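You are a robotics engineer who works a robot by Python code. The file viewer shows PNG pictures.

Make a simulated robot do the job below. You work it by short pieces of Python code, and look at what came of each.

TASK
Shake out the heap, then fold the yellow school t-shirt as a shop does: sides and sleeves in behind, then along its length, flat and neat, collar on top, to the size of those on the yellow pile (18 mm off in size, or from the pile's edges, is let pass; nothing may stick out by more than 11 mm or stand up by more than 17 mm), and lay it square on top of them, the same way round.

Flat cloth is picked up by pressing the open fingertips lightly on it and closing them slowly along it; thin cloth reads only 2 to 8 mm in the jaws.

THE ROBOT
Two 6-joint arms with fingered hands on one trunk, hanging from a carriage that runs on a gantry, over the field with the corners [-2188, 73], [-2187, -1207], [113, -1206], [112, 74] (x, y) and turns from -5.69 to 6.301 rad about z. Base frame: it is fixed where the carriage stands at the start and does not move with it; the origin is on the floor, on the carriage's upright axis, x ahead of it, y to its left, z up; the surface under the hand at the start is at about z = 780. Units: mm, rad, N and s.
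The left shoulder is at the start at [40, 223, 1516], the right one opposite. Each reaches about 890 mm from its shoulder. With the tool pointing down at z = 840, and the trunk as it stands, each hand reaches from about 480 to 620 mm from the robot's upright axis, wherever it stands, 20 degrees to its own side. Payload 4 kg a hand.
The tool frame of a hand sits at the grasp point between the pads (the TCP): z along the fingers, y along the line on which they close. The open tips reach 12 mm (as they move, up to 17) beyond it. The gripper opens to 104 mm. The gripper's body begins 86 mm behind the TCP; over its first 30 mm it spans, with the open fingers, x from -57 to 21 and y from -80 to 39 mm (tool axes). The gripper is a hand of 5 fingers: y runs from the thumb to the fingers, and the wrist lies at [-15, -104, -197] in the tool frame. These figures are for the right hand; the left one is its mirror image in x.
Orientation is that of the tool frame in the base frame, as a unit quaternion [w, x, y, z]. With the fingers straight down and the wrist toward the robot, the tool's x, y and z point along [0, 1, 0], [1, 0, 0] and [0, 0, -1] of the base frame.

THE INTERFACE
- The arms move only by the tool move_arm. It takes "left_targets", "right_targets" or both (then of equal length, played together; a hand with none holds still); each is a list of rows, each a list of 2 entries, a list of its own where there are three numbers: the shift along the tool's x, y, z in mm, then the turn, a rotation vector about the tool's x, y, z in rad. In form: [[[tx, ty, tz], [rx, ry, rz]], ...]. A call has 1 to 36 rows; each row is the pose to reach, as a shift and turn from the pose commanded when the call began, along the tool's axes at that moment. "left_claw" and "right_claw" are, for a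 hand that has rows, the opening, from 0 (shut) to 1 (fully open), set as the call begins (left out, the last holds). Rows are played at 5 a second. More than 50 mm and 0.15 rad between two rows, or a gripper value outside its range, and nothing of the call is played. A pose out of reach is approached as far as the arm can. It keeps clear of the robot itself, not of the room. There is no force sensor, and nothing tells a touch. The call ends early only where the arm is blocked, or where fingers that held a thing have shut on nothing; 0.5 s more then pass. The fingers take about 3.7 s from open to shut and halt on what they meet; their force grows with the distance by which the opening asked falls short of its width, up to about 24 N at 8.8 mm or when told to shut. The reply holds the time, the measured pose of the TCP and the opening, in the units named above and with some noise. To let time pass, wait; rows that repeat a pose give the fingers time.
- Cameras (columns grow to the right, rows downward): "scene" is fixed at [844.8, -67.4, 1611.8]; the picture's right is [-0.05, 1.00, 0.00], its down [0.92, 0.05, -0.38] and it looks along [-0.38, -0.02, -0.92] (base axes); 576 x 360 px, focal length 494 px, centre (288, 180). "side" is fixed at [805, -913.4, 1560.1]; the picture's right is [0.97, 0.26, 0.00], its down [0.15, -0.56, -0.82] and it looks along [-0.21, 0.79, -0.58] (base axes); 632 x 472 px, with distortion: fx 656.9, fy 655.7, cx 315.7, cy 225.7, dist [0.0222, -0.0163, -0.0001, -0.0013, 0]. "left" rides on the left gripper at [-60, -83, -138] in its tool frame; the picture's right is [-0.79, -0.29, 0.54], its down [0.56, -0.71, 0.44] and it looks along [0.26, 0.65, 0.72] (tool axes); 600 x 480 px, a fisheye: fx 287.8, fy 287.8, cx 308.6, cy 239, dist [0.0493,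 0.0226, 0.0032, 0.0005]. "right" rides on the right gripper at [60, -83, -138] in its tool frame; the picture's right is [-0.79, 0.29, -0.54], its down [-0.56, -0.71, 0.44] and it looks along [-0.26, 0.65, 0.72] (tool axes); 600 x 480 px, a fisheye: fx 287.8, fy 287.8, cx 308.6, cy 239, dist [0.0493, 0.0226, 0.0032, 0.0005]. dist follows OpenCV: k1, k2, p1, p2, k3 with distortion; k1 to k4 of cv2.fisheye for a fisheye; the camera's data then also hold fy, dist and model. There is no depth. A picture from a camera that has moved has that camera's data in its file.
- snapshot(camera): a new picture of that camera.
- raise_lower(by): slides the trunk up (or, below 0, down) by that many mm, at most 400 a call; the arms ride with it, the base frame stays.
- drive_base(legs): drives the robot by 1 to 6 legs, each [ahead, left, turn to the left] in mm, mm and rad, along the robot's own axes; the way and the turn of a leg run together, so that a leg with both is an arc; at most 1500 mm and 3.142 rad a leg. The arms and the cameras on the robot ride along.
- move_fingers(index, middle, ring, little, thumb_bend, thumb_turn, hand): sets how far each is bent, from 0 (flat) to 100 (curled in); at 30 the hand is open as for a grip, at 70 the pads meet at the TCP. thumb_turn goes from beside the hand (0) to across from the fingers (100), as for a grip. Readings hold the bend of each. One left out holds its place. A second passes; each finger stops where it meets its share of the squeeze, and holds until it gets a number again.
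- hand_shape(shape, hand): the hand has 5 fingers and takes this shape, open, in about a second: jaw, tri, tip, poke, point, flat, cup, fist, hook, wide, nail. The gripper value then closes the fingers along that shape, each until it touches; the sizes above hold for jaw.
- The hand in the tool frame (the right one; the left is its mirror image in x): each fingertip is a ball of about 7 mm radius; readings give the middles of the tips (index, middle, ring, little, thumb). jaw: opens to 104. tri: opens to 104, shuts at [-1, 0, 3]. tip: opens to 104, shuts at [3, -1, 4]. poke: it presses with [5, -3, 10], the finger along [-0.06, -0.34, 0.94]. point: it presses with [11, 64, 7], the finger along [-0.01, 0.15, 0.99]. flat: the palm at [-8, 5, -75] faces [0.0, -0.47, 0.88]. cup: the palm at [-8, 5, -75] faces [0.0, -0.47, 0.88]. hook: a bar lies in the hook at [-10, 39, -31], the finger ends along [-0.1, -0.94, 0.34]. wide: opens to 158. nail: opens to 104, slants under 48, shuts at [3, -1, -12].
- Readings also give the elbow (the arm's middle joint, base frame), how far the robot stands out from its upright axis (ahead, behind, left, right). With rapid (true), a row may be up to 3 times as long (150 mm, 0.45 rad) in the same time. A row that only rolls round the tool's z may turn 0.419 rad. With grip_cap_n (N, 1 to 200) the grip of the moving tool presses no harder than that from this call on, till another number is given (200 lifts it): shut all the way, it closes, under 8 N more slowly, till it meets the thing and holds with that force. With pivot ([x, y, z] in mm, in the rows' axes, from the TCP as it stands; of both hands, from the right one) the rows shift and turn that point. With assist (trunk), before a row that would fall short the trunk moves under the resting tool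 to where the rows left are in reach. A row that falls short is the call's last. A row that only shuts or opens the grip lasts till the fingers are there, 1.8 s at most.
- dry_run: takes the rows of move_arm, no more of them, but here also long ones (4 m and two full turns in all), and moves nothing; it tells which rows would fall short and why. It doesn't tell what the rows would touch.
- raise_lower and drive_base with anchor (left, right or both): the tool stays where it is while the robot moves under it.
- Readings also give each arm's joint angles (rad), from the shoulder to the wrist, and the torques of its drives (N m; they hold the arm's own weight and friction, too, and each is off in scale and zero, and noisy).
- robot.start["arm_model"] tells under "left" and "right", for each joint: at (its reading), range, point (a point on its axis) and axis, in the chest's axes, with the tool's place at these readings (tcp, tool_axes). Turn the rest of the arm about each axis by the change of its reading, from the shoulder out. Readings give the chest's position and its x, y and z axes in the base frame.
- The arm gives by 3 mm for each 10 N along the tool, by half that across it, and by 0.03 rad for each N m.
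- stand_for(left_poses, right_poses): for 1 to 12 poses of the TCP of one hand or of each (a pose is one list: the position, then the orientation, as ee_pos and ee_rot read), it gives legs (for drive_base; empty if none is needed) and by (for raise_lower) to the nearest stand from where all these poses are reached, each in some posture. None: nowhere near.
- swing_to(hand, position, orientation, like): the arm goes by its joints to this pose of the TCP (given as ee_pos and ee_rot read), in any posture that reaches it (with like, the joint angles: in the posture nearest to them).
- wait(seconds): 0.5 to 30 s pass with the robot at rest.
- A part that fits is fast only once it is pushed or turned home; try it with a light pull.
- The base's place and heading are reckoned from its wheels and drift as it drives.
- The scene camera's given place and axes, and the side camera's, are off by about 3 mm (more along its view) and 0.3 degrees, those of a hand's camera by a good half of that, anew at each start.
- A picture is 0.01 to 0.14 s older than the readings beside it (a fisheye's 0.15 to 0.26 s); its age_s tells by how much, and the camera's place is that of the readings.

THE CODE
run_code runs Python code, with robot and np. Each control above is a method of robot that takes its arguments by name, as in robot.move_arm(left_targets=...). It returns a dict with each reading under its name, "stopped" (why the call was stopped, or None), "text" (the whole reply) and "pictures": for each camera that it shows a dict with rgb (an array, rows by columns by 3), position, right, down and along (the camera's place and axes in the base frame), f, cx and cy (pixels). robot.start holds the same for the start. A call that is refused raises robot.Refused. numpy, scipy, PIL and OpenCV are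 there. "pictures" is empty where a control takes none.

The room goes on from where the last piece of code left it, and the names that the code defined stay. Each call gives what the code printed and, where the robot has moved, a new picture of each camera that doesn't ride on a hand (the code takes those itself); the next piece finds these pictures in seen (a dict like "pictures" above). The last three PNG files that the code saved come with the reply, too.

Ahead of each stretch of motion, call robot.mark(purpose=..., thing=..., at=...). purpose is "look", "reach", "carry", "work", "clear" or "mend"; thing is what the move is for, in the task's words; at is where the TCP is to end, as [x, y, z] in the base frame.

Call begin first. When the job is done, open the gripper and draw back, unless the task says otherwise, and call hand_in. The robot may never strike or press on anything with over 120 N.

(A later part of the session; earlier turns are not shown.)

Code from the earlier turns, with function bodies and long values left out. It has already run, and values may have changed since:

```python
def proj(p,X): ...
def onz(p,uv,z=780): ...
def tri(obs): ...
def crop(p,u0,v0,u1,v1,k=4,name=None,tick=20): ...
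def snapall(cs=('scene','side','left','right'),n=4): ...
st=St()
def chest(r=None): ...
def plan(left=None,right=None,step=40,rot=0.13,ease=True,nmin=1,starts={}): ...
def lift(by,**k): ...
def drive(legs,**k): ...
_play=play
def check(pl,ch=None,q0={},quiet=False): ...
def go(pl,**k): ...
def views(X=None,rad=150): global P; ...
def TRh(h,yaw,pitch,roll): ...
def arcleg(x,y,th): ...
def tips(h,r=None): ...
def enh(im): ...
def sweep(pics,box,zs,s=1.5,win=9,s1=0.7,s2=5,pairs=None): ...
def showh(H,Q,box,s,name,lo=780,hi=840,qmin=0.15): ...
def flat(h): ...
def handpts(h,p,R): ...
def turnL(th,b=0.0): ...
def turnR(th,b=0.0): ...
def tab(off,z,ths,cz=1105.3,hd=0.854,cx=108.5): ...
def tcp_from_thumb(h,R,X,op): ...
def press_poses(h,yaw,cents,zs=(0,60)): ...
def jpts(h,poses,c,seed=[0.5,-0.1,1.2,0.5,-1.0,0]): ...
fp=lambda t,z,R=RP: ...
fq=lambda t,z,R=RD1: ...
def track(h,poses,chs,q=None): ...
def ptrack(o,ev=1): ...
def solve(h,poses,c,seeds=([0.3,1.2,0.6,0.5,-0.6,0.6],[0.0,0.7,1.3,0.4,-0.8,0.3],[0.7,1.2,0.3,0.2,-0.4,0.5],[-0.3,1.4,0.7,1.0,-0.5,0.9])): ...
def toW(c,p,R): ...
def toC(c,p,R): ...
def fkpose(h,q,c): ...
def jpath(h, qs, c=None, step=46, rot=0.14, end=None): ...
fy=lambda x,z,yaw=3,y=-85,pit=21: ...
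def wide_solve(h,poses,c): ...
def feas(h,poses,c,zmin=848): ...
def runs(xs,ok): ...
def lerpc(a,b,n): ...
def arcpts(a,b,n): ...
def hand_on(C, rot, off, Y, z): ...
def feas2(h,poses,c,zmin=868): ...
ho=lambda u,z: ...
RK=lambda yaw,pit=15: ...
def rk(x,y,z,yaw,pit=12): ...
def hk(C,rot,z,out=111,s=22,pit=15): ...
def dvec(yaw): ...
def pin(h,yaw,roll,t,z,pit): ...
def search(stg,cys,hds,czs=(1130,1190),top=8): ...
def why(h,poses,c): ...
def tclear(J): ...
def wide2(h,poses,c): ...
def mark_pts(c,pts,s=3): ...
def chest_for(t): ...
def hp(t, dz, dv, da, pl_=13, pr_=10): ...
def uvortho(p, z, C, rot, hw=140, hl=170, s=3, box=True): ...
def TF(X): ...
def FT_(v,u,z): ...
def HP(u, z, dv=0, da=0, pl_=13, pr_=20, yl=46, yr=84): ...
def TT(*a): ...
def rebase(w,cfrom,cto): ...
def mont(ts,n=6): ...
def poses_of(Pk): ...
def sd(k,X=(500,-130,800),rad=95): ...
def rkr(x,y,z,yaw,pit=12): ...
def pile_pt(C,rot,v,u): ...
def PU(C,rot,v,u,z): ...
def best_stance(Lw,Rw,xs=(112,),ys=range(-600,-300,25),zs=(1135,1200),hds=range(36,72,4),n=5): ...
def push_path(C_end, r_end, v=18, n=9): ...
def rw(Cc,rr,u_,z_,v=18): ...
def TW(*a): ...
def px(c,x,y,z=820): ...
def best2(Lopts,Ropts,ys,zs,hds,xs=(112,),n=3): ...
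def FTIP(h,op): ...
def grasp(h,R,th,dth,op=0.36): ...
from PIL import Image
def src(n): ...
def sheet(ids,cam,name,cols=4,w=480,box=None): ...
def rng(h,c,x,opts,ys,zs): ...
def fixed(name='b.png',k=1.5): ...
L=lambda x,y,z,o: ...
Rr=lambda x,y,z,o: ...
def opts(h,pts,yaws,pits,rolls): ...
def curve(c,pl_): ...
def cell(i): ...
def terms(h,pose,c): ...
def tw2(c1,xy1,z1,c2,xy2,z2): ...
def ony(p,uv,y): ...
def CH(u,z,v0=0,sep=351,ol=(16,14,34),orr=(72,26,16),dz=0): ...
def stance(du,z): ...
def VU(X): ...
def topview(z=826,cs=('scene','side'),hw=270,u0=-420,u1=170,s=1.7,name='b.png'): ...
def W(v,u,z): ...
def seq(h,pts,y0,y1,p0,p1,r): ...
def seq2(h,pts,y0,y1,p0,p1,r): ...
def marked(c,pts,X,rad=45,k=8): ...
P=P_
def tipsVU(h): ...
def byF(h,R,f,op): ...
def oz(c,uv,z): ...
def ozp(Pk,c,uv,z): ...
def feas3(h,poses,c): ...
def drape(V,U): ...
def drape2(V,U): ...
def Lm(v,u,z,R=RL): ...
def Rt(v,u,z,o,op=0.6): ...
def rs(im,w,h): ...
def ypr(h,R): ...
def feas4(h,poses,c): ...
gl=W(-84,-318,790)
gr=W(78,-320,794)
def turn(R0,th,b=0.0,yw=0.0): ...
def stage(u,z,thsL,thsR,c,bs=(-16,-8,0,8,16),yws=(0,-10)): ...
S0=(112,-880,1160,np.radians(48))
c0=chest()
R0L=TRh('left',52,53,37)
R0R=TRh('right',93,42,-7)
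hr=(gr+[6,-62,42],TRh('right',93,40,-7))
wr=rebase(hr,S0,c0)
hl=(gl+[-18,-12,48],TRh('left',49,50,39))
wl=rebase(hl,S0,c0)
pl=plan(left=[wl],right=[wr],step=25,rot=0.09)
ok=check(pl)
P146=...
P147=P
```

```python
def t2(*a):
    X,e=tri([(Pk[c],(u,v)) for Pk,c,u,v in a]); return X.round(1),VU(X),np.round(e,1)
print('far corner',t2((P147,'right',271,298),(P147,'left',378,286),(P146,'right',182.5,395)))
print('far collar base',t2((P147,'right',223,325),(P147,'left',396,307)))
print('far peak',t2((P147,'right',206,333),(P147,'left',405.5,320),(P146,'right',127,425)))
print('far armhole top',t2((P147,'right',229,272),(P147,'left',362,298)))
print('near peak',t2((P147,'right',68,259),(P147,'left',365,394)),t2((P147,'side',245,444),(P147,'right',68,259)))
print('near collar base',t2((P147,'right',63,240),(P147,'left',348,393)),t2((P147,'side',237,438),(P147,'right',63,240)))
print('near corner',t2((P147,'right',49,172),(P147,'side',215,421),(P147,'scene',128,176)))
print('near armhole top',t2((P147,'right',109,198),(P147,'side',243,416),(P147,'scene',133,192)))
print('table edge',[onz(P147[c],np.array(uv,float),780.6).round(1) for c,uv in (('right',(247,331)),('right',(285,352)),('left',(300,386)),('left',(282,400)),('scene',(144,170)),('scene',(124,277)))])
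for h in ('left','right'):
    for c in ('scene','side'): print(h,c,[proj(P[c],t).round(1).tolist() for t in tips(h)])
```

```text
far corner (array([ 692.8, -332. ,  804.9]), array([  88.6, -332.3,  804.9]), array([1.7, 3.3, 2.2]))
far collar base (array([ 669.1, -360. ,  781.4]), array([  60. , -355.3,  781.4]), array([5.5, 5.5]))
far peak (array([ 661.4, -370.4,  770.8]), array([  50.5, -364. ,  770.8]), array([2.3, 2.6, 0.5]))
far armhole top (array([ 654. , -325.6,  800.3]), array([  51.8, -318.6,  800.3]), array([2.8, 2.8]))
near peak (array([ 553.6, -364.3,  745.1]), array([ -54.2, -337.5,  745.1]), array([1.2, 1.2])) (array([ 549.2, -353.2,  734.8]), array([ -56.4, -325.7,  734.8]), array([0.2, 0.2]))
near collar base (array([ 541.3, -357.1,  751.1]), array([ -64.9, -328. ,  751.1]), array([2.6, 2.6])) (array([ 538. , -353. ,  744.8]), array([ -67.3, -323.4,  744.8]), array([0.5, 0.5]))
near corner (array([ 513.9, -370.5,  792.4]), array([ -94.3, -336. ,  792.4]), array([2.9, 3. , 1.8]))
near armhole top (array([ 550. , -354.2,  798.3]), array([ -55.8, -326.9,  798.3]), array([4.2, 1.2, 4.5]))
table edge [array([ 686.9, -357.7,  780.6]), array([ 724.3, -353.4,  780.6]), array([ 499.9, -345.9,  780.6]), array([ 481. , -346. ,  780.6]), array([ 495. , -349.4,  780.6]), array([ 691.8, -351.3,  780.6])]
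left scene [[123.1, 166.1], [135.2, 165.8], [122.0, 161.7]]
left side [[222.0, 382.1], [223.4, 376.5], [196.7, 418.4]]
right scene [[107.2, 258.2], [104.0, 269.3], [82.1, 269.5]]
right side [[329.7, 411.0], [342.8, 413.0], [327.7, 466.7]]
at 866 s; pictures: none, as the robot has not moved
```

```python
R0L=TRh('left',51,53,36); R0R=TRh('right',93,42,-6)
def byT(h,R,th,op): return (np.array(th,float)-R@FTIP(h,op)[2],R)
thL0=np.array([510,-360.5,759.]); thL1=np.array([519,-358.5,785.])
wl=[byT('left',TRh('left',49,52,38),[493,-372,785],0.52),byT('left',TRh('left',50,53,37),[497,-364,762],0.52),byT('left',R0L,thL0,0.52)]
cL=byT('left',R0L,thL1,0.0)
wr=[byT('right',TRh('right',93,41,-7),W(84,-378,797),0.52),byT('right',R0R,W(86,-350,789.2),0.52),byT('right',R0R,W(84,-335,788.8),0.52),byT('right',R0R,W(81,-323,788.8),0.52)]
cR=byT('right',R0R,W(80,-321,789),0.0)
for q,op in [(w,0.52) for w in wl]+[(cL,0)]:
    print('L',q[0].round(1),terms('left',q,chest())[:27],[t.round().astype(int).tolist() for t in FTIP('left',op)@q[1].T+q[0]],'low',handpts('left',*q)[:,2].min().round())
for q,op in [(w,0.52) for w in wr]+[(cR,0)]:
    print('R',VU(q[0]),terms('right',q,chest())[:27],[VU(t).round().astype(int).tolist() for t in FTIP('right',op)@q[1].T+q[0]],'low',handpts('right',*q)[:,2].min().round())
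pl=plan(left=wl,right=wr,step=11,rot=0.06); print(check(pl))
```

```text
L [ 504.2 -356.2  813.8] m 0.05 lim 0.27 body 0.06 q [[524, -348, 842], [519, -331, 835], [493, -372, 785]] low 820.0
L [ 507.6 -348.4  791.1] m 0.07 lim 0.30 body 0.09 q [[527, -340, 819], [521, -323, 813], [497, -364, 762]] low 798.0
L [ 520.3 -344.8  788.1] m 0.14 lim 0.27 body 0.06 q [[540, -336, 816], [533, -319, 810], [510, -360, 759]] low 795.0
L [ 519.1 -355.4  792.5] m 0.10 lim 0.24 body 0.03 q [[528, -359, 799], [522, -343, 792], [519, -358, 785]] low 800.0
R [  87.  -354.2  822.1] m 0.34 lim 0.34 body 0.31 q [[83, -324, 840], [101, -328, 842], [84, -378, 797]] low 858.0
R [  88.9 -326.6  814.7] m 0.26 lim 0.34 body 0.34 q [[85, -297, 834], [103, -301, 835], [86, -350, 789]] low 850.0
R [  86.9 -311.6  814.3] m -1.00 lim 0.33 body 0.33  [[83, -282, 833], [101, -286, 835], [84, -335, 789]] low 850.0
R [  83.9 -299.6  814.3] m -1.00 lim 0.31 body 0.31  [[80, -270, 833], [98, -274, 835], [81, -323, 789]] low 850.0
R [  80.1 -317.5  796.4] m -1.00 lim 0.33 body 0.33  [[73, -308, 797], [92, -312, 799], [80, -321, 789]] low 832.0
left n 10 maxerr 0.0  body 0.02@0 lim 0.23 |q5| 0.42 dq 0.07 elb y<-642 z>835 wr y<-403 z>795 end [ 0.28 -0.13  1.44  1.33 -0.42 -1.04]
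right n 10 maxerr 10.9 [7, 8, 9] body 0.27@0 lim 0.31 |q5| 0.60 dq 0.17 elb y<-750 z>915 wr y<-518 z>892 end [ 1.02 -0.1   0.49  1.28 -0.6  -1.48]
False
at 866 s; pictures: none, as the robot has not moved
```

```python
c=chest()
for o in [(93,42,-6),(88,42,-6),(88,46,-6),(88,42,0),(84,44,-2),(90,46,-10),(90,38,-10),(86,48,-4)]:
    R=TRh('right',*o)
    print(o,[terms('right',byT('right',R,W(81,-323,788.8),op),c)[:62] for op in (0.34,)],terms('right',byT('right',R,W(80,-321,789),0),c)[:62])
```

```text
(93, 42, -6) ['m -1.00 lim 0.31 body 0.31 q [ 0.99 -0.09  0.52  1.28 -0.61 -1'] m -1.00 lim 0.33 body 0.33 q [ 1.02 -0.07  0.41  1.4  -0.63 -1
(88, 42, -6) ['m 0.21 lim 0.29 body 0.29 q [ 0.99 -0.11  0.51  1.25 -0.53 -1.'] m 0.29 lim 0.29 body 0.29 q [ 0.91 -0.11  0.63  1.19 -0.55 -1.
(88, 46, -6) ['m 0.19 lim 0.32 body 0.31 q [ 0.98 -0.09  0.49  1.46 -0.54 -1.'] m 0.29 lim 0.32 body 0.31 q [ 0.91 -0.08  0.59  1.41 -0.55 -1.
(88, 42, 0) ['m -1.00 lim 0.32 body 0.32 q [ 1.   -0.08  0.51  1.28 -0.61 -1'] m -1.00 lim 0.34 body 0.34 q [ 1.03 -0.06  0.41  1.39 -0.62 -1
(84, 44, -2) ['m 0.20 lim 0.30 body 0.30 q [ 0.98 -0.1   0.5   1.35 -0.52 -1.'] m 0.28 lim 0.30 body 0.30 q [ 0.9  -0.1   0.62  1.28 -0.53 -1.
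(90, 46, -10) ['m 0.26 lim 0.30 body 0.30 q [ 0.92 -0.1   0.6   1.36 -0.51 -1.'] m 0.27 lim 0.30 body 0.29 q [ 0.87 -0.1   0.66  1.35 -0.52 -1.
(90, 38, -10) ['m 0.25 lim 0.25 body 0.25 q [ 0.97 -0.15  0.57  1.01 -0.51 -1.'] m 0.26 lim 0.26 body 0.25 q [ 0.89 -0.15  0.68  0.96 -0.54 -1.
(86, 48, -4) ['m 0.10 lim 0.34 body 0.33 q [ 1.01 -0.07  0.4   1.63 -0.55 -1.'] m 0.25 lim 0.33 body 0.33 q [ 0.92 -0.07  0.55  1.53 -0.55 -1.
at 866 s; pictures: none, as the robot has not moved
```

```python
R0R=TRh('right',89,43,-9)
wr=[byT('right',TRh('right',91,41,-8),W(83,-380,797),0.38),byT('right',R0R,W(86,-352,789.2),0.38),byT('right',R0R,W(85,-336,788.8),0.38),byT('right',R0R,W(81,-323,788.8),0.38)]
wl=[wl[0],((wl[0][0]+wl[1][0])/2,wl[1][1]),wl[1],wl[2]]
robot.mark(purpose='reach',thing='shoulder corners of the yellow school t-shirt',at=wr[-1][0].round().tolist())
go(plan(left=wl,right=wr,step=9,rot=0.06),rc=0.38)
print(tips('left').round(1),tipsVU('right'))
views(); P148=P
Image.fromarray(np.hstack([crop(P['left'],240,220,460,420,4),crop(P['right'],130,200,400,400,4)])).save('b.png')
Image.fromarray(np.hstack([crop(P['scene'],80,140,180,300,6),crop(P['side'],160,350,320,470,8)])).save('c.png')
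```

```text
left n 12 maxerr 0.0  body 0.02@0 lim 0.23 |q5| 0.42 dq 0.05 elb y<-642 z>835 wr y<-404 z>795 end [ 0.28 -0.13  1.44  1.33 -0.42 -1.04]
right n 12 maxerr 0.0  body 0.27@0 lim 0.28 |q5| 0.50 dq 0.07 elb y<-755 z>913 wr y<-517 z>883 end [ 0.94 -0.12  0.59  1.21 -0.5  -1.45]
!! time_s: 869.2
left_ee_pos: [520.7, -353.0, 784.6]
left_ee_rot: [0.406, 0.415, 0.755, 0.305]
left_grip_width: 54.0
left_shape: tri
left_bend: [49.0, 49.0, 95.0, 96.0, 49.0, 100.0]
left_fingertips: [[-9.0, 34.2, 4.0], [10.5, 33.6, 4.4], [25.1, -6.8, -55.5], [42.2, -9.2, -61.5], [0.5, -34.7, 3.3]]
left_joint angles: [0.278, -0.124, 0.0, 1.438, 1.358, -0.426, -1.063]
left_joint torques: [16.83, -3.23, 1.39, 8.61, 0.14, 0.42, 0.0]
left_elbow: [89.0, -640.0, 840.0]
right_ee_pos: [691.0, -310.9, 819.7]
right_ee_rot: [0.074, 0.042, 0.936, 0.341]
right_grip_width: 59.3
right_shape: tri
right_bend: [54.
t 869.2 stopped None chest [ 113.6   -887.5   1160.3      0.836]
  left [ 520.7 -353.   784.6] err [ 0.4 -8.2 -3.5] rot err 0.010 w 54.0 q [ 0.28 -0.12  0.    1.44  1.36 -0.43 -1.06] elb [89.0, -640.0, 840.0]
  right [ 691.  -310.9  819.7] err [ 7.6 -4.4 10. ] rot err 0.052 w 59.3 q [ 0.98 -0.14  0.    0.57  1.06 -0.5  -1.31] elb [471.0, -747.0, 996.0]
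Traceback (most recent call last):
  File "code482", line 5, in <module>
    go(plan(left=wl,right=wr,step=9,rot=0.06),rc=0.38)
    ~~^^^^^^^^^^^^^^^^^^^^^^^^^^^^^^^^^^^^^^^^^^^^^^^^
  File "code16", line 28, in go
    return play(**pl,**k)
  File "code14", line 9, in play
    raise Halt(r['text'][-600:])
Halt: -42.0, -10.3, -60.3], [-4.2, -47.3, 3.2]]
right_joint angles: [0.983, -0.14, 0.0, 0.571, 1.061, -0.503, -1.306]
right_joint torques: [11.47, -12.43, 0.06, 1.03, 1.22, 1.34, -0.54]
right_elbow: [471.0, -747.0, 996.0]
left joints allow a turn about the tool's z of: [2.618, 0.0]
right joints allow a turn about the tool's z of: [0.349, 0.0]
trunk travel left (down, up): [-333.0, 467.0]
robot x, y, heading: [110.9, -881.5, 0.835]
stands out: [850.0, 90.0, 280.0, 290.0]
chest position: [113.6, -887.5, 1160.3]
chest axes: [[0.6707, 0.7417, -0.0035], [-0.7417, 0.6707, -0.0038], [-0.0004, 0.0052, 1.0]]
at 869 s; pictures: scene, side
```

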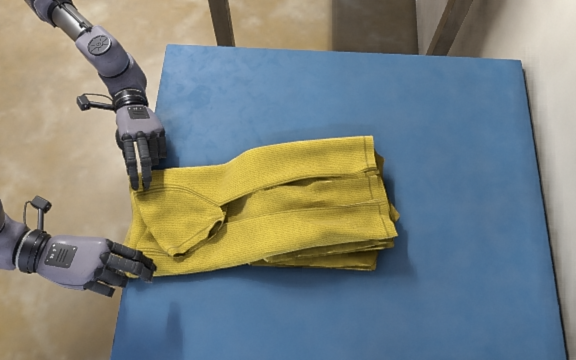

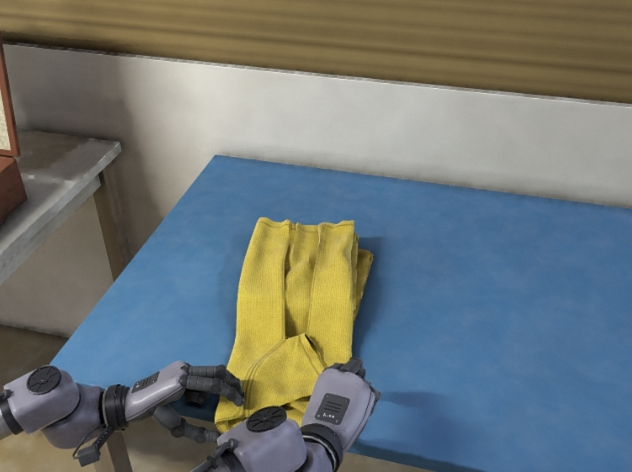

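```python
print(tips('right').round(1),tips('left').round(1))
P149=snapall(n=1)
p,R=st.cmd['right']; print(p.round(1))
robot.mark(purpose='mend',thing='far shoulder corner of the yellow school t-shirt (thumb caught)',at=(p+[2,-30,4]).round().tolist())
r=_play(right=[(p+[1,-12,1.5],R),(p+[2,-24,3],R),(p+[2,-30,4],R)])
print(tips('right').round(1),tips('left').round(1),st.r['right_fingertips'],st.r['right_joint torques'])
views(); P150=P
Image.fromarray(np.hstack([crop(P149['right'],170,260,400,440,4),crop(P['right'],170,260,400,440,4)])).save('b.png')
Image.fromarray(np.hstack([crop(P149['left'],300,240,480,400,5),crop(P['left'],300,240,480,400,5)])).save('c.png')
```

```text
[[ 684.5 -286.6  833. ]
 [ 702.7 -288.3  834.9]
 [ 694.3 -345.5  787.2]] [[ 540.1 -344.3  813.2]
 [ 533.8 -327.5  805.5]
 [ 510.2 -368.4  755.2]]
[ 691.  -310.9  819.7]
!! time_s: 871.1
left_ee_pos: [519.8, -345.9, 787.6]
left_ee_rot: [0.405, 0.416, 0.754, 0.307]
left_grip_width: 54.0
left_shape: tri
left_bend: [49.0, 49.0, 95.0, 96.0, 49.0, 100.0]
left_fingertips: [[-9.0, 34.2, 4.0], [10.5, 33.6, 4.4], [25.1, -6.8, -55.5], [42.2, -9.2, -61.5], [0.5, -34.7, 3.3]]
left_joint angles: [0.278, -0.126, 0.0, 1.442, 1.351, -0.428, -1.056]
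left_joint torques: [16.59, -2.89, 1.13, 8.7, 0.26, 0.6, -0.11]
left_elbow: [89.0, -640.0, 840.0]
right_ee_pos: [685.6, -337.6, 811.2]
right_ee_rot: [0.077, 0.038, 0.928, 0.363]
right_grip_width: 35.7
right_shape: tri
right_bend: [54.
t 871.1 stopped None chest [ 113.2   -882.4   1160.1      0.837]
  left [ 519.8 -345.9  787.6] err [-0.9  7.1  3. ] rot err 0.005 w 54.0 q [ 0.28 -0.13  0.    1.44  1.35 -0.43 -1.06] elb [89.0, -640.0, 840.0]
  right [ 685.6 -337.6  811.2] err [ -7.4   3.3 -12.5] rot err 0.048 w 35.7 q [ 0.78 -0.12  0.    0.89  1.   -0.58 -1.22] elb [450.0, -780.0, 938.0]
[[ 678.7 -314.   825.6]
 [ 697.  -315.6  827.5]
 [ 685.3 -351.9  794.5]] [[ 539.1 -337.4  816.2]
 [ 532.9 -320.5  808.6]
 [ 509.4 -361.2  758.1]] [[8.1, 27.0, 4.2], [-10.3, 27.4, 4.8], [-25.7, -7.6, -55.8], [-42.0, -10.3, -60.3], [0.4, -21.9, 2.5]] [21.39, -2.41, 0.14, 9.22, 0.14, 0.56, -0.17]
at 871 s; pictures: scene, side, a.png, b.png, c.png
```

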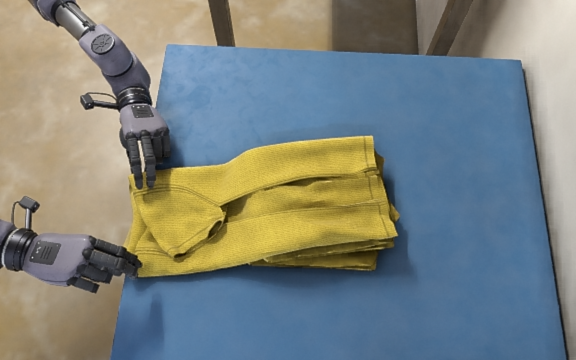

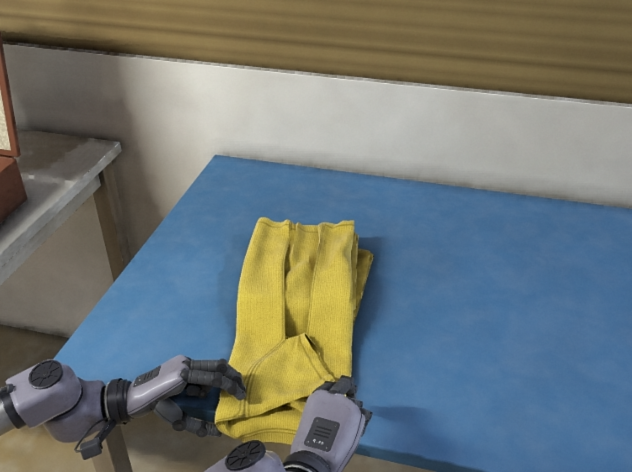

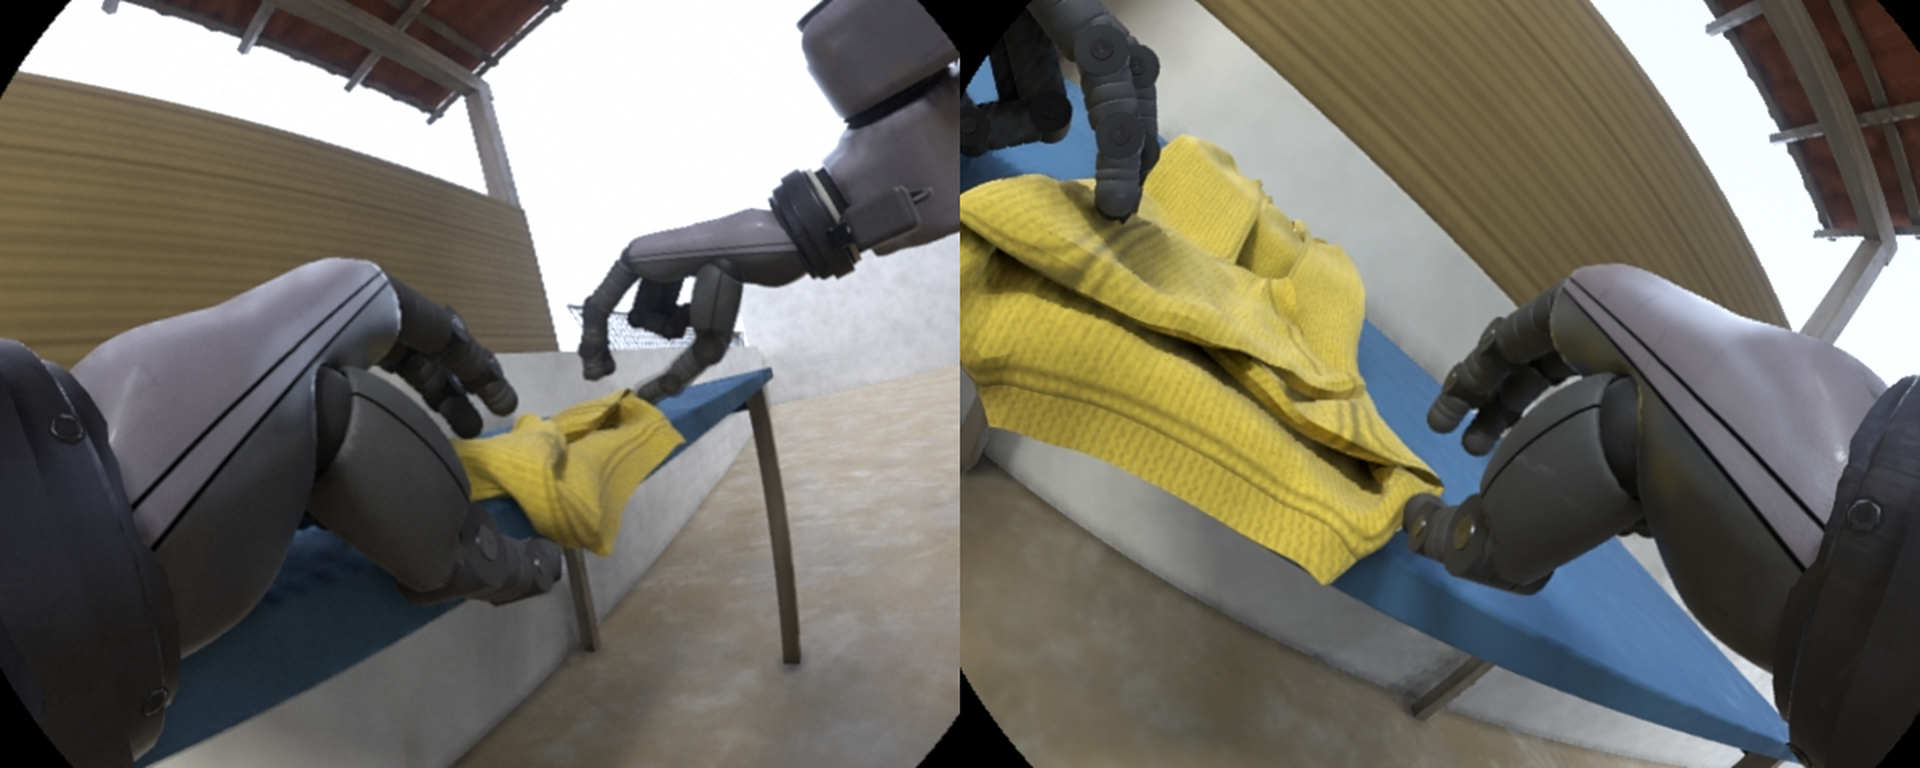

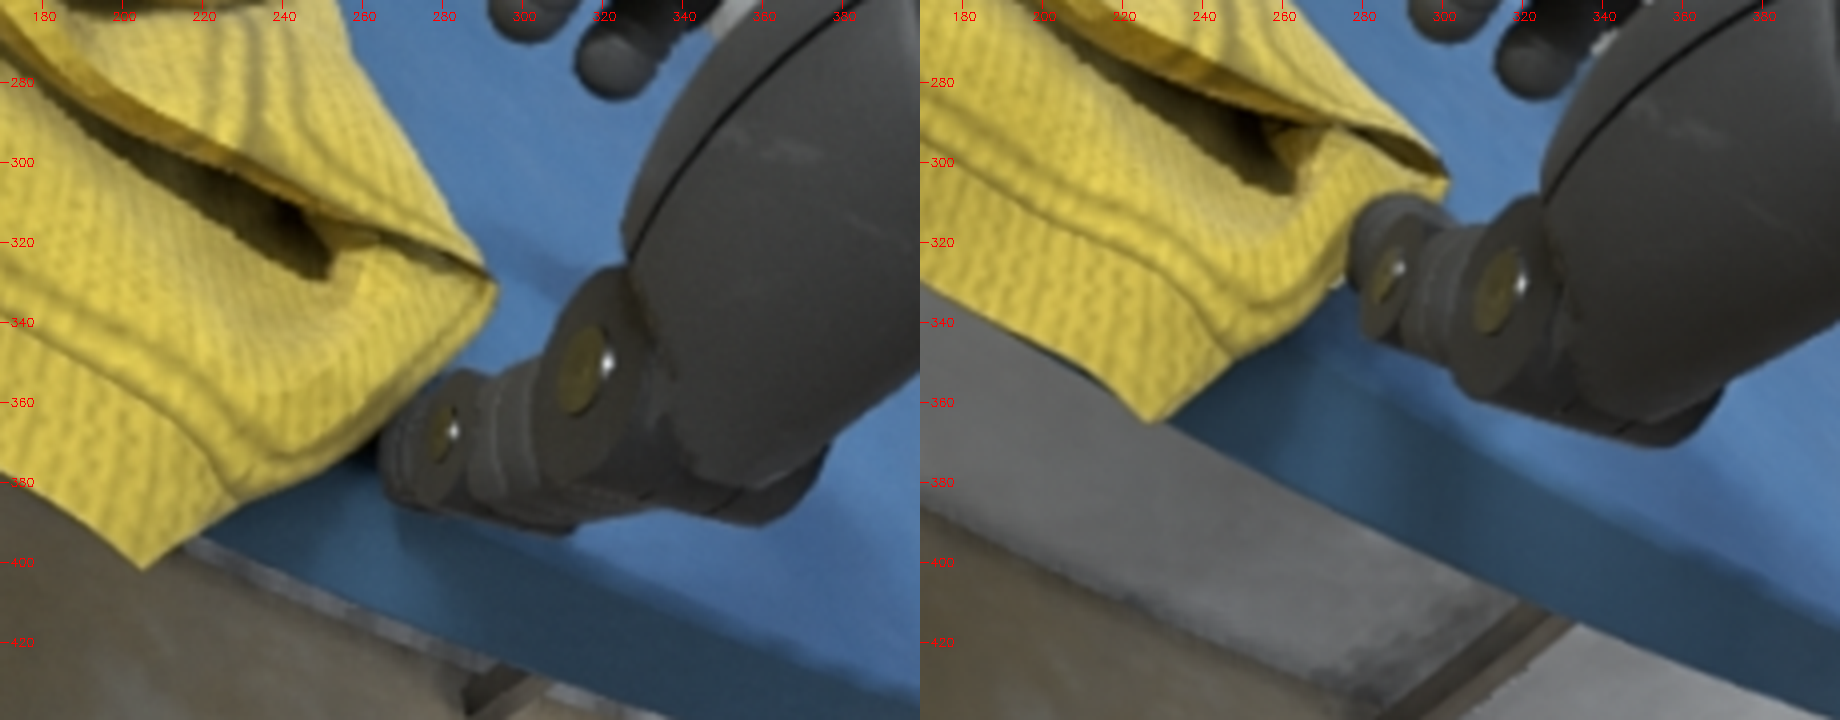

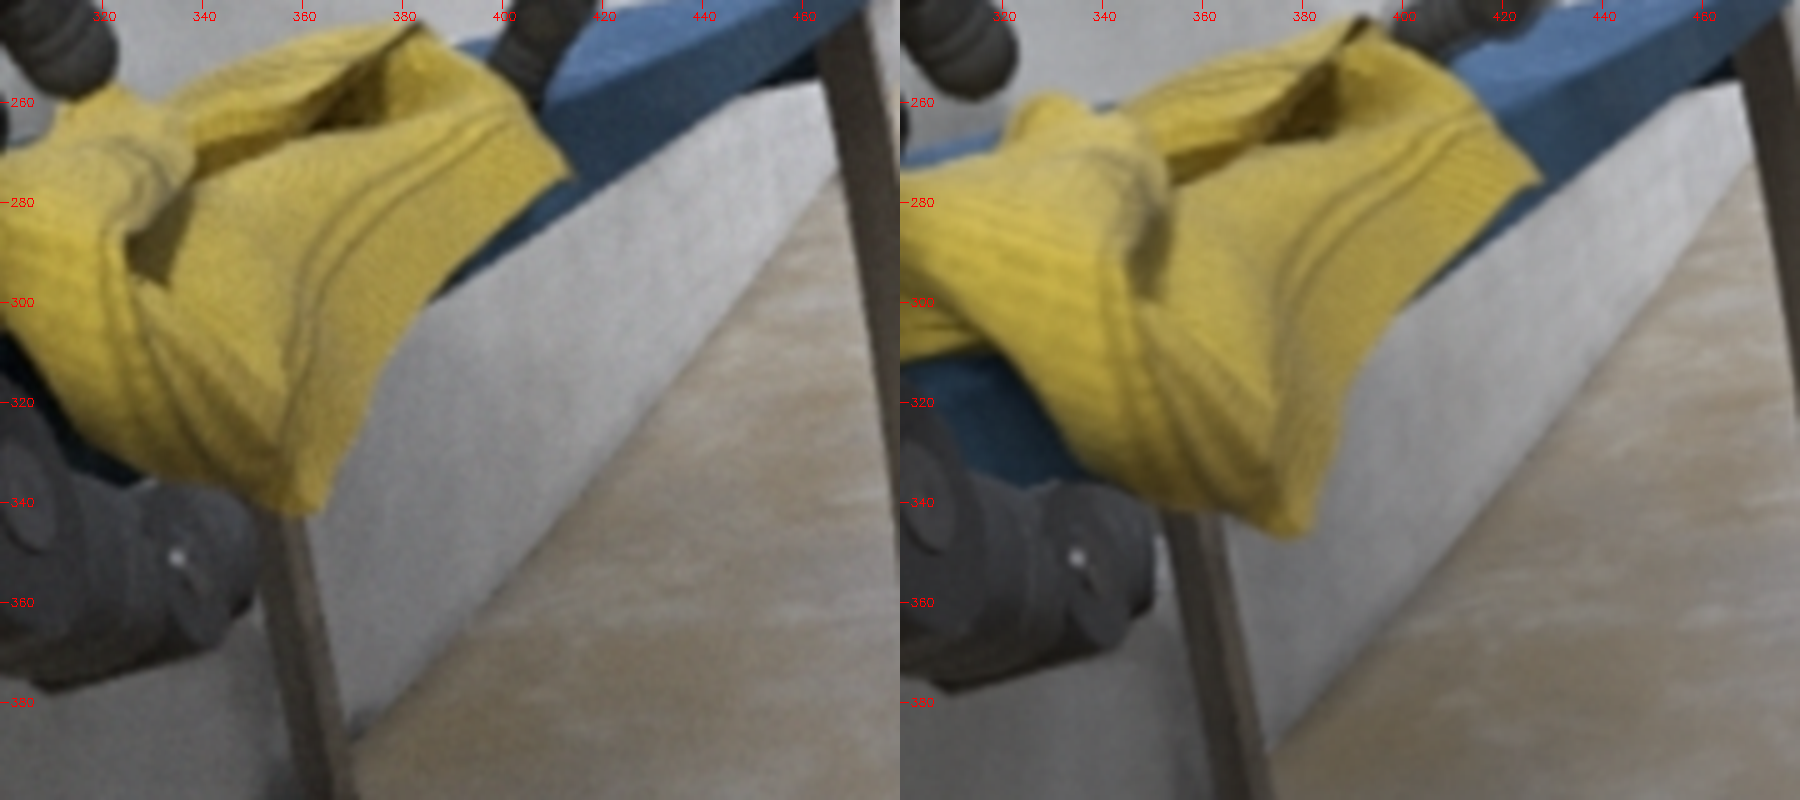

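```python
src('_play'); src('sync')
for h in ('left','right'): print(h,st.cmd[h][0].round(1),st.r[h+'_ee_pos'],ypr(h,st.cmd[h][1]),st.r[h+'_bend'])
print('far corner',t2((P150,'right',301,304),(P150,'left',392,243)), 'seam',t2((P150,'right',247,349),(P150,'left',417,264)))
print('near corner',t2((P150,'left',345,291),(P149,'left',323,289),(P147,'right',49,172)))
```

```text
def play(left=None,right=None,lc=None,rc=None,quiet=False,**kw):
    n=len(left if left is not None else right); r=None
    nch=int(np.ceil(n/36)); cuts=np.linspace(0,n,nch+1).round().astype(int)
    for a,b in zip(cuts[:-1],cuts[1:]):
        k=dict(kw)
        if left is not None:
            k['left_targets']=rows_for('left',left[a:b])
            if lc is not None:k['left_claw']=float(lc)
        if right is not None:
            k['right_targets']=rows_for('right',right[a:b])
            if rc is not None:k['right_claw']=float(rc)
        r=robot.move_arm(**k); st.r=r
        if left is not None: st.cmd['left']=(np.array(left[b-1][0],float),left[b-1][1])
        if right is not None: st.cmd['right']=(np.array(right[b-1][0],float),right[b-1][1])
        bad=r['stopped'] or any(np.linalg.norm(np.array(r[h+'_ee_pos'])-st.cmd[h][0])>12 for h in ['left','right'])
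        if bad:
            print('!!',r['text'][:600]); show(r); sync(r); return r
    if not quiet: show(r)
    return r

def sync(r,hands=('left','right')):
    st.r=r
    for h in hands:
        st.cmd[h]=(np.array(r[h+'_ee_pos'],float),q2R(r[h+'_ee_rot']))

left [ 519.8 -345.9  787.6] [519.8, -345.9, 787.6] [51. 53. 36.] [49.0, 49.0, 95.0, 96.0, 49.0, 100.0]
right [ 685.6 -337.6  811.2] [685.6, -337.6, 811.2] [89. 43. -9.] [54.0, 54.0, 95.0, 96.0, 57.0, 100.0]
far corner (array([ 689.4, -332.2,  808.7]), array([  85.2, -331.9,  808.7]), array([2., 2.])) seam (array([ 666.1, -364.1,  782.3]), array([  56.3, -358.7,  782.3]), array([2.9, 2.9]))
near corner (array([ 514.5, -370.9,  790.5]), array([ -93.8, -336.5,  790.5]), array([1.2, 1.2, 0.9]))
at 871 s; pictures: none, as the robot has not moved
```

```python
tR=np.array(st.r['right_fingertips'][4])
wr=[(W(*q)-R0R@tR,R0R) for q in [(83,-348,792),(82.5,-336,791.5),(79.5,-323,791.5)]]
robot.mark(purpose='reach',thing='far shoulder corner of the yellow school t-shirt',at=wr[-1][0].round().tolist())
go(plan(right=wr,step=6))
print(tipsVU('right'),st.r['right_fingertips'])
views(); P151=P
Image.fromarray(np.hstack([crop(P['left'],300,180,480,380,4),crop(P['right'],160,200,410,400,4)])).save('b.png')
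```

```text
right n 7 maxerr 0.0  body 0.25@0 lim 0.28 |q5| 0.51 dq 0.06 elb y<-759 z>940 wr y<-521 z>881 end [ 0.91 -0.13  0.64  1.17 -0.51 -1.41]
!! time_s: 873.1
left_ee_pos: [520.5, -352.2, 784.9]
left_ee_rot: [0.405, 0.415, 0.755, 0.305]
left_grip_width: 54.0
left_shape: tri
left_bend: [49.0, 49.0, 95.0, 96.0, 49.0, 100.0]
left_fingertips: [[-9.0, 34.2, 4.0], [10.5, 33.6, 4.4], [25.1, -6.8, -55.5], [42.2, -9.2, -61.5], [0.5, -34.7, 3.3]]
left_joint angles: [0.278, -0.126, 0.0, 1.438, 1.356, -0.426, -1.061]
left_joint torques: [16.74, -2.38, 0.75, 9.03, 0.12, 0.42, 0.03]
left_elbow: [89.0, -641.0, 840.0]
right_ee_pos: [690.5, -318.8, 815.2]
right_ee_rot: [0.073, 0.042, 0.935, 0.345]
right_grip_width: 49.0
right_shape: tri
right_bend: [54
t 873.1 stopped None chest [ 113.3   -886.8   1160.4      0.836]
  left [ 520.5 -352.2  784.9] err [ 0.7 -6.3 -2.7] rot err 0.005 w 54.0 q [ 0.28 -0.13  0.    1.44  1.36 -0.43 -1.06] elb [89.0, -641.0, 840.0]
  right [ 690.5 -318.8  815.2] err [ 8.2 -8.5  6.9] rot err 0.044 w 49.0 q [ 0.92 -0.13  0.    0.66  1.03 -0.52 -1.27] elb [466.0, -756.0, 979.0]
Traceback (most recent call last):
  File "code485", line 4, in <module>
    go(plan(right=wr,step=6))
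    ~~^^^^^^^^^^^^^^^^^^^^^^^
  File "code16", line 28, in go
    return play(**pl,**k)
  File "code14", line 9, in play
    raise Halt(r['text'][-600:])
Halt: [[8.1, 27.0, 4.2], [-10.3, 27.4, 4.8], [-25.7, -7.6, -55.8], [-42.0, -10.3, -60.3], [-2.1, -40.9, 3.0]]
right_joint angles: [0.923, -0.134, 0.0, 0.665, 1.031, -0.525, -1.267]
right_joint torques: [13.72, -10.42, 0.1, 1.2, 0.72, 1.33, -0.57]
right_elbow: [466.0, -756.0, 979.0]
right joints allow a turn about the tool's z of: [0.349, 0.0]
trunk travel left (down, up): [-333.0, 467.0]
robot x, y, heading: [110.9, -881.5, 0.835]
stands out: [840.0, 90.0, 280.0, 290.0]
chest position: [113.3, -886.8, 1160.4]
chest axes: [[0.6708, 0.7417, -0.0032], [-0.7417, 0.6708, -0.0032], [-0.0002, 0.0045, 1.0]]
at 873 s; pictures: scene, side
```

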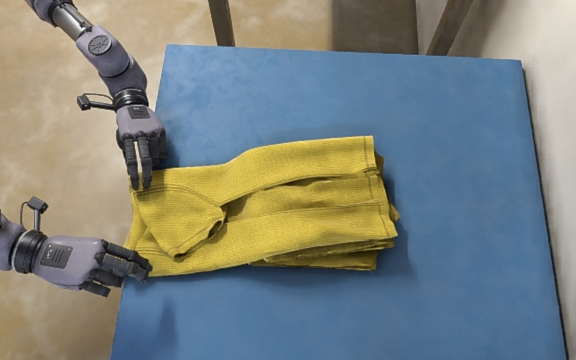

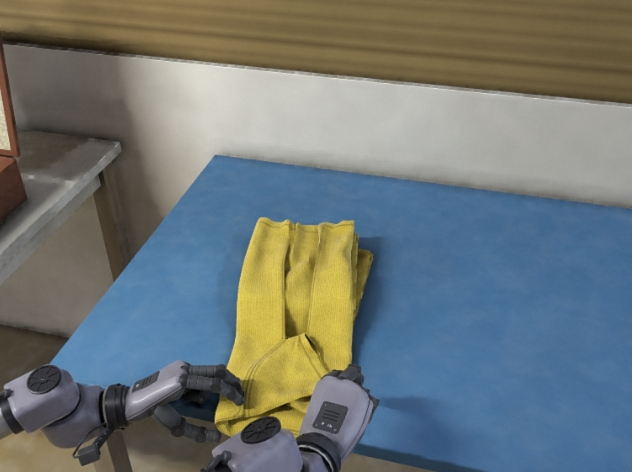

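```python
print(tips('right').round(1),tipsVU('right'))
P151=snapall(n=1)
st.cmd['right']=wr[-1]; st.cmd['left']=(np.array([520.3,-344.8,788.1]),R0L)
p,R=st.cmd['right']
robot.mark(purpose='mend',thing='far shoulder corner of the yellow school t-shirt (thumb caught)',at=(p+[2,-24,5]).round().tolist())
r=_play(right=[(p+[1,-10,2],R),(p+[2,-19,4],R),(p+[2,-24,5],R)])
print(tips('right').round(1),tipsVU('right'),st.r['right_fingertips'],st.r['right_joint torques'])
views(); P152=P
Image.fromarray(np.hstack([crop(P151['right'],190,280,370,420,5),crop(P['right'],190,280,370,420,5)])).save('b.png')
Image.fromarray(np.hstack([crop(P151['left'],360,200,460,290,9),crop(P['left'],360,200,460,290,9)])).save('c.png')
```

```text
[[ 684.  -294.6  828.8]
 [ 702.2 -296.3  830.5]
 [ 691.9 -348.2  786.5]] [[  87.1 -293.9  828.8]
 [ 104.7 -299.1  830.5]
 [  84.6 -348.   786.5]]
t 875.4 stopped None chest [ 113.2   -882.6   1160.1      0.837]
  left [ 519.6 -346.   787.5] err [-0.7 -1.2 -0.6] rot err 0.008 w 54.0 q [ 0.28 -0.13  0.    1.44  1.35 -0.43 -1.06] elb [88.0, -640.0, 840.0]
  right [ 684.5 -334.4  812.8] err [ 0.2 -0.1 -0.5] rot err 0.003 w 34.2 q [ 0.79 -0.12  0.    0.88  1.01 -0.58 -1.23] elb [452.0, -778.0, 941.0]
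[[ 677.5 -310.9  827.3]
 [ 695.8 -312.4  829.2]
 [ 683.3 -348.5  797.1]] [[  77.6 -308.7  827.3]
 [  95.3 -313.6  829.2]
 [  76.1 -346.7  797.1]] [[8.1, 27.0, 4.2], [-10.3, 27.4, 4.8], [-25.7, -7.6, -55.8], [-42.0, -10.3, -60.3], [1.2, -21.0, 1.7]] [21.62, -2.46, 0.07, 9.32, 0.13, 0.55, -0.16]
at 875 s; pictures: scene, side, a.png, b.png, c.png
```

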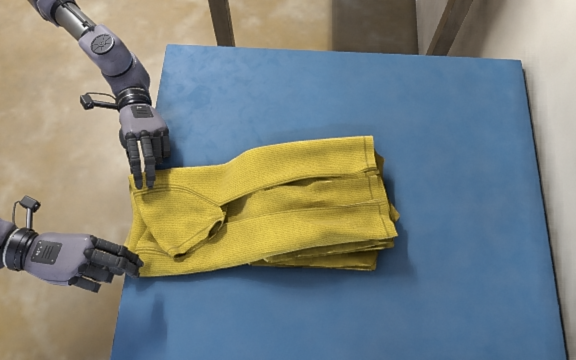

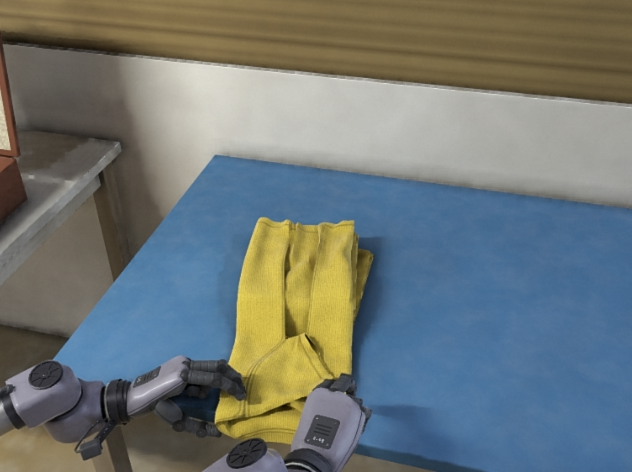

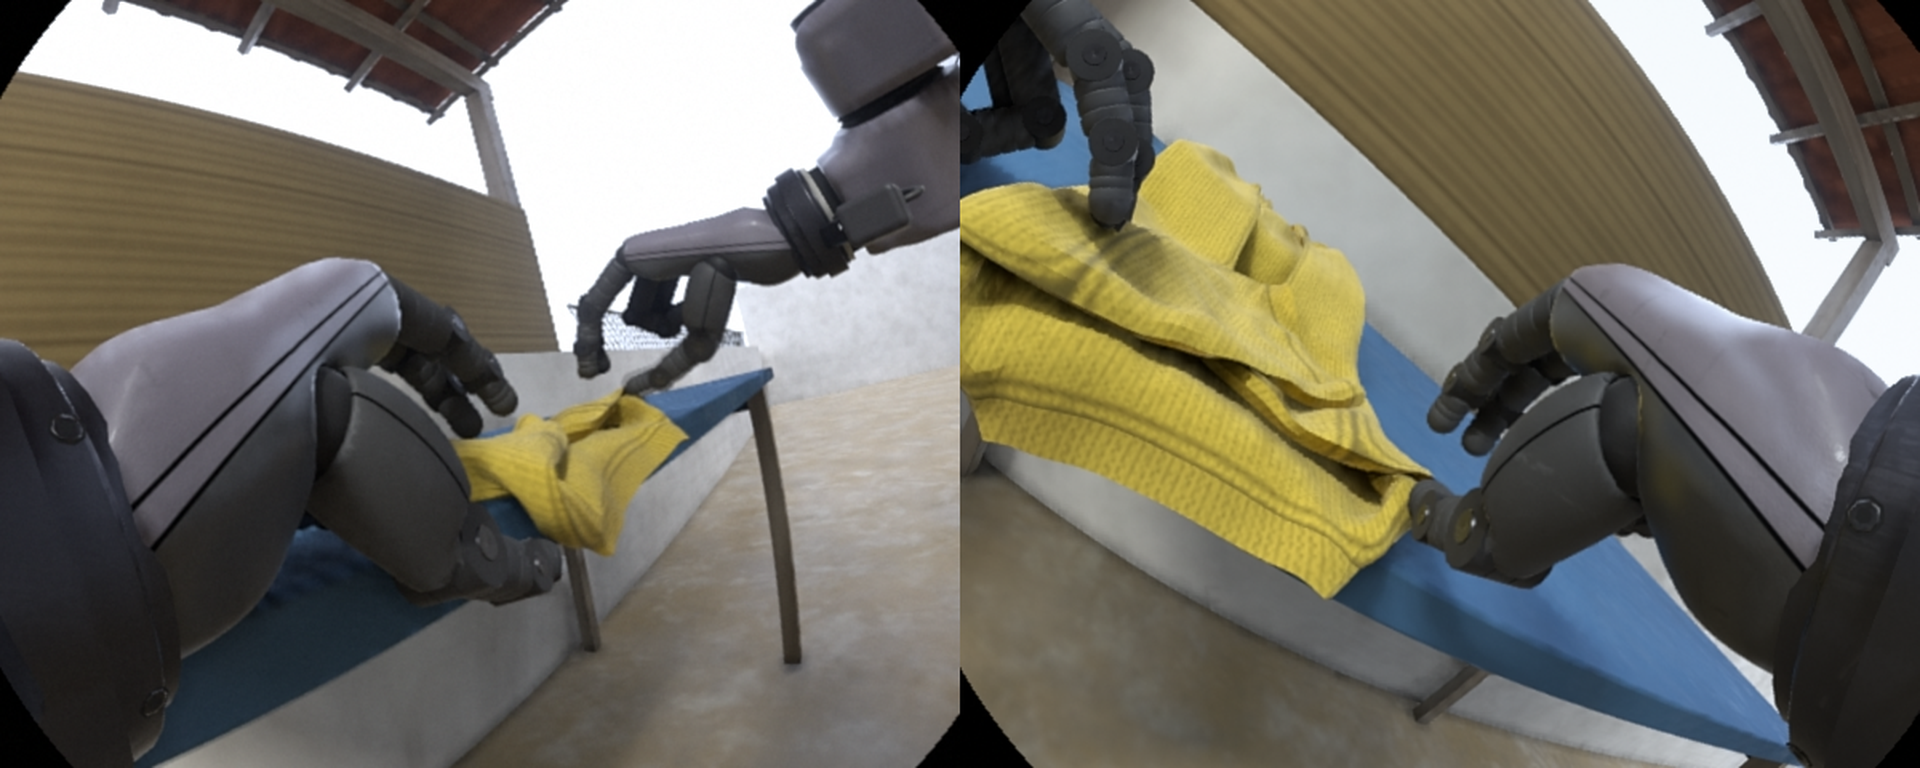

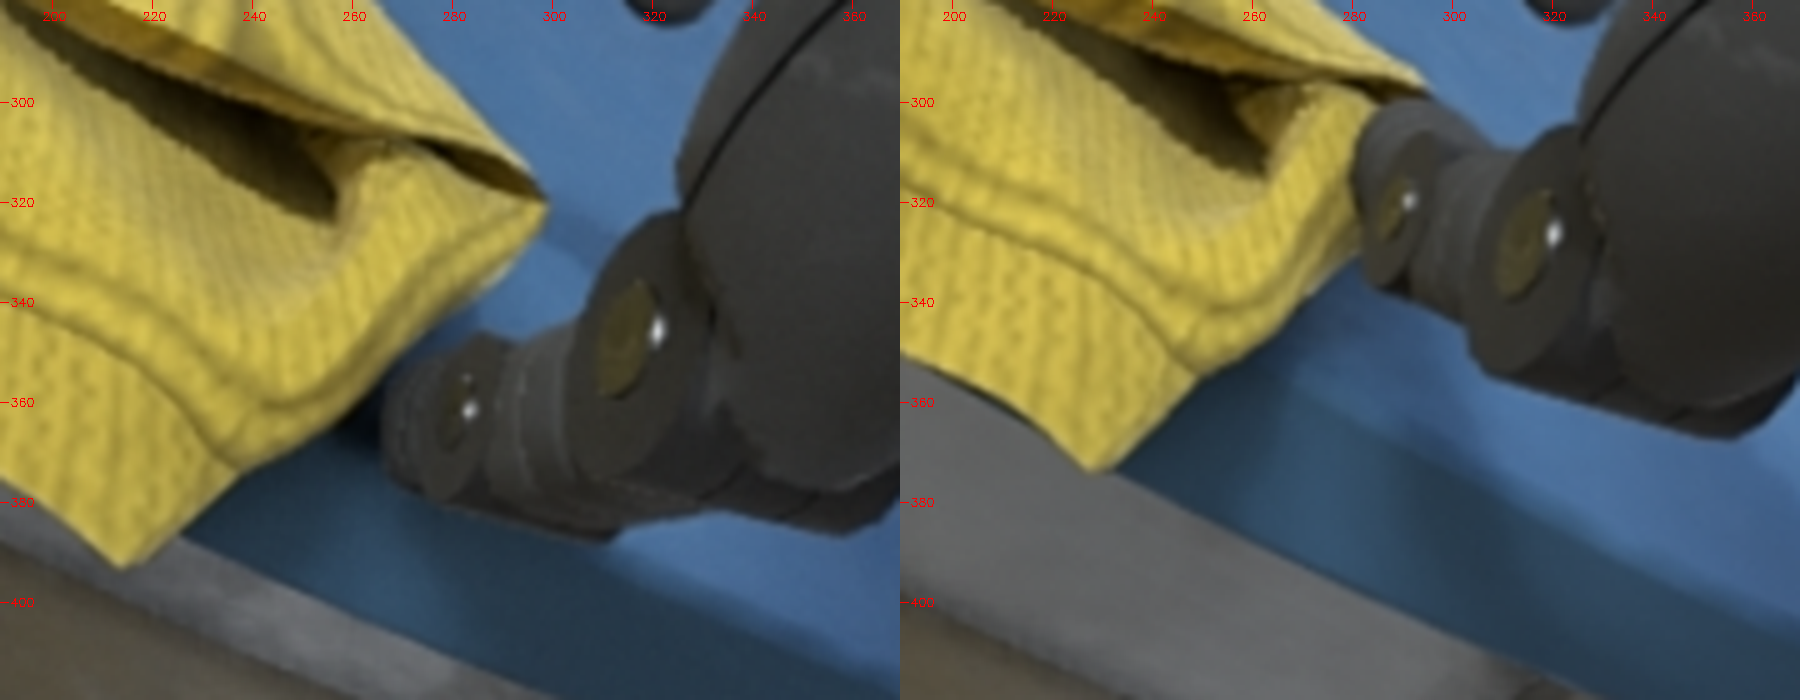

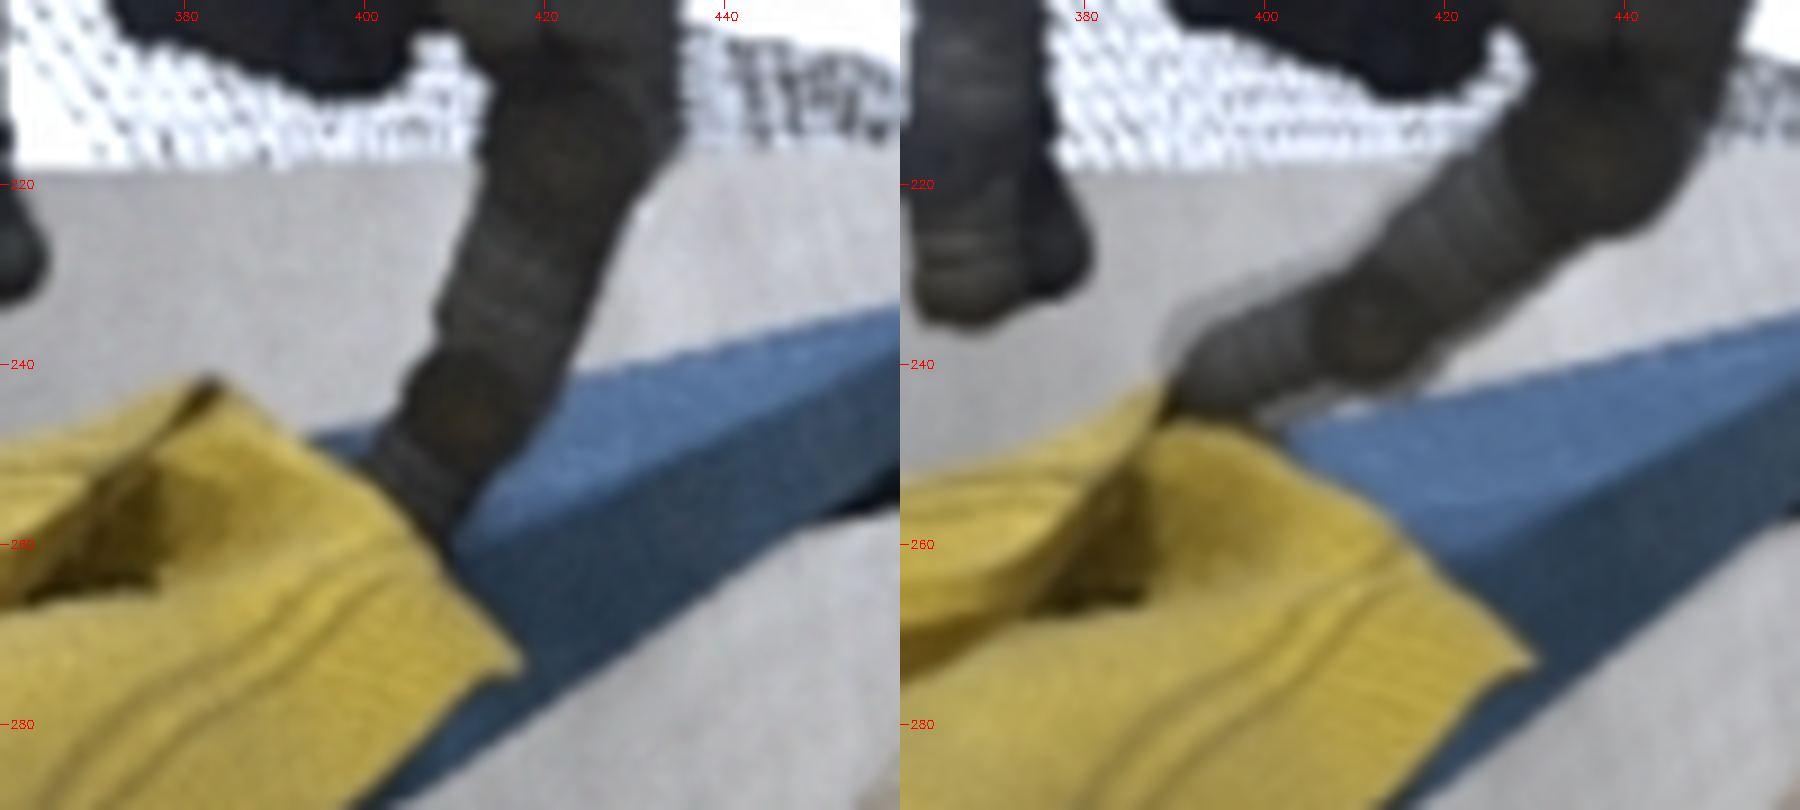

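```python
r=robot.wait(seconds=1.0); st.r=r
print(r['right_fingertips'],r['right_bend'],tipsVU('right'),tips('right').round(1))
P153=snapall(n=3); P=P153
Image.fromarray(np.hstack([crop(P['right'],190,260,370,420,5),crop(P['left'],360,200,460,290,9)[:800]])).save('b.png')
for c in ('left','right'): print(c,proj(P[c],tips('right')[2]).round(1))
```

```text
[[8.1, 27.0, 4.2], [-10.3, 27.4, 4.8], [-25.7, -7.6, -55.8], [-42.0, -10.3, -60.3], [-0.2, -27.3, 3.6]] [54.0, 54.0, 95.0, 96.0, 55.0, 100.0] [[  77.8 -308.3  827.9]
 [  95.5 -313.3  829.8]
 [  77.3 -350.   792.2]] [[ 677.6 -310.5  827.9]
 [ 695.9 -312.   829.8]
 [ 685.1 -351.5  792.2]]
left [411.1 256. ]
right [285.6 339.3]
at 876 s; pictures: scene, side, b.png
```

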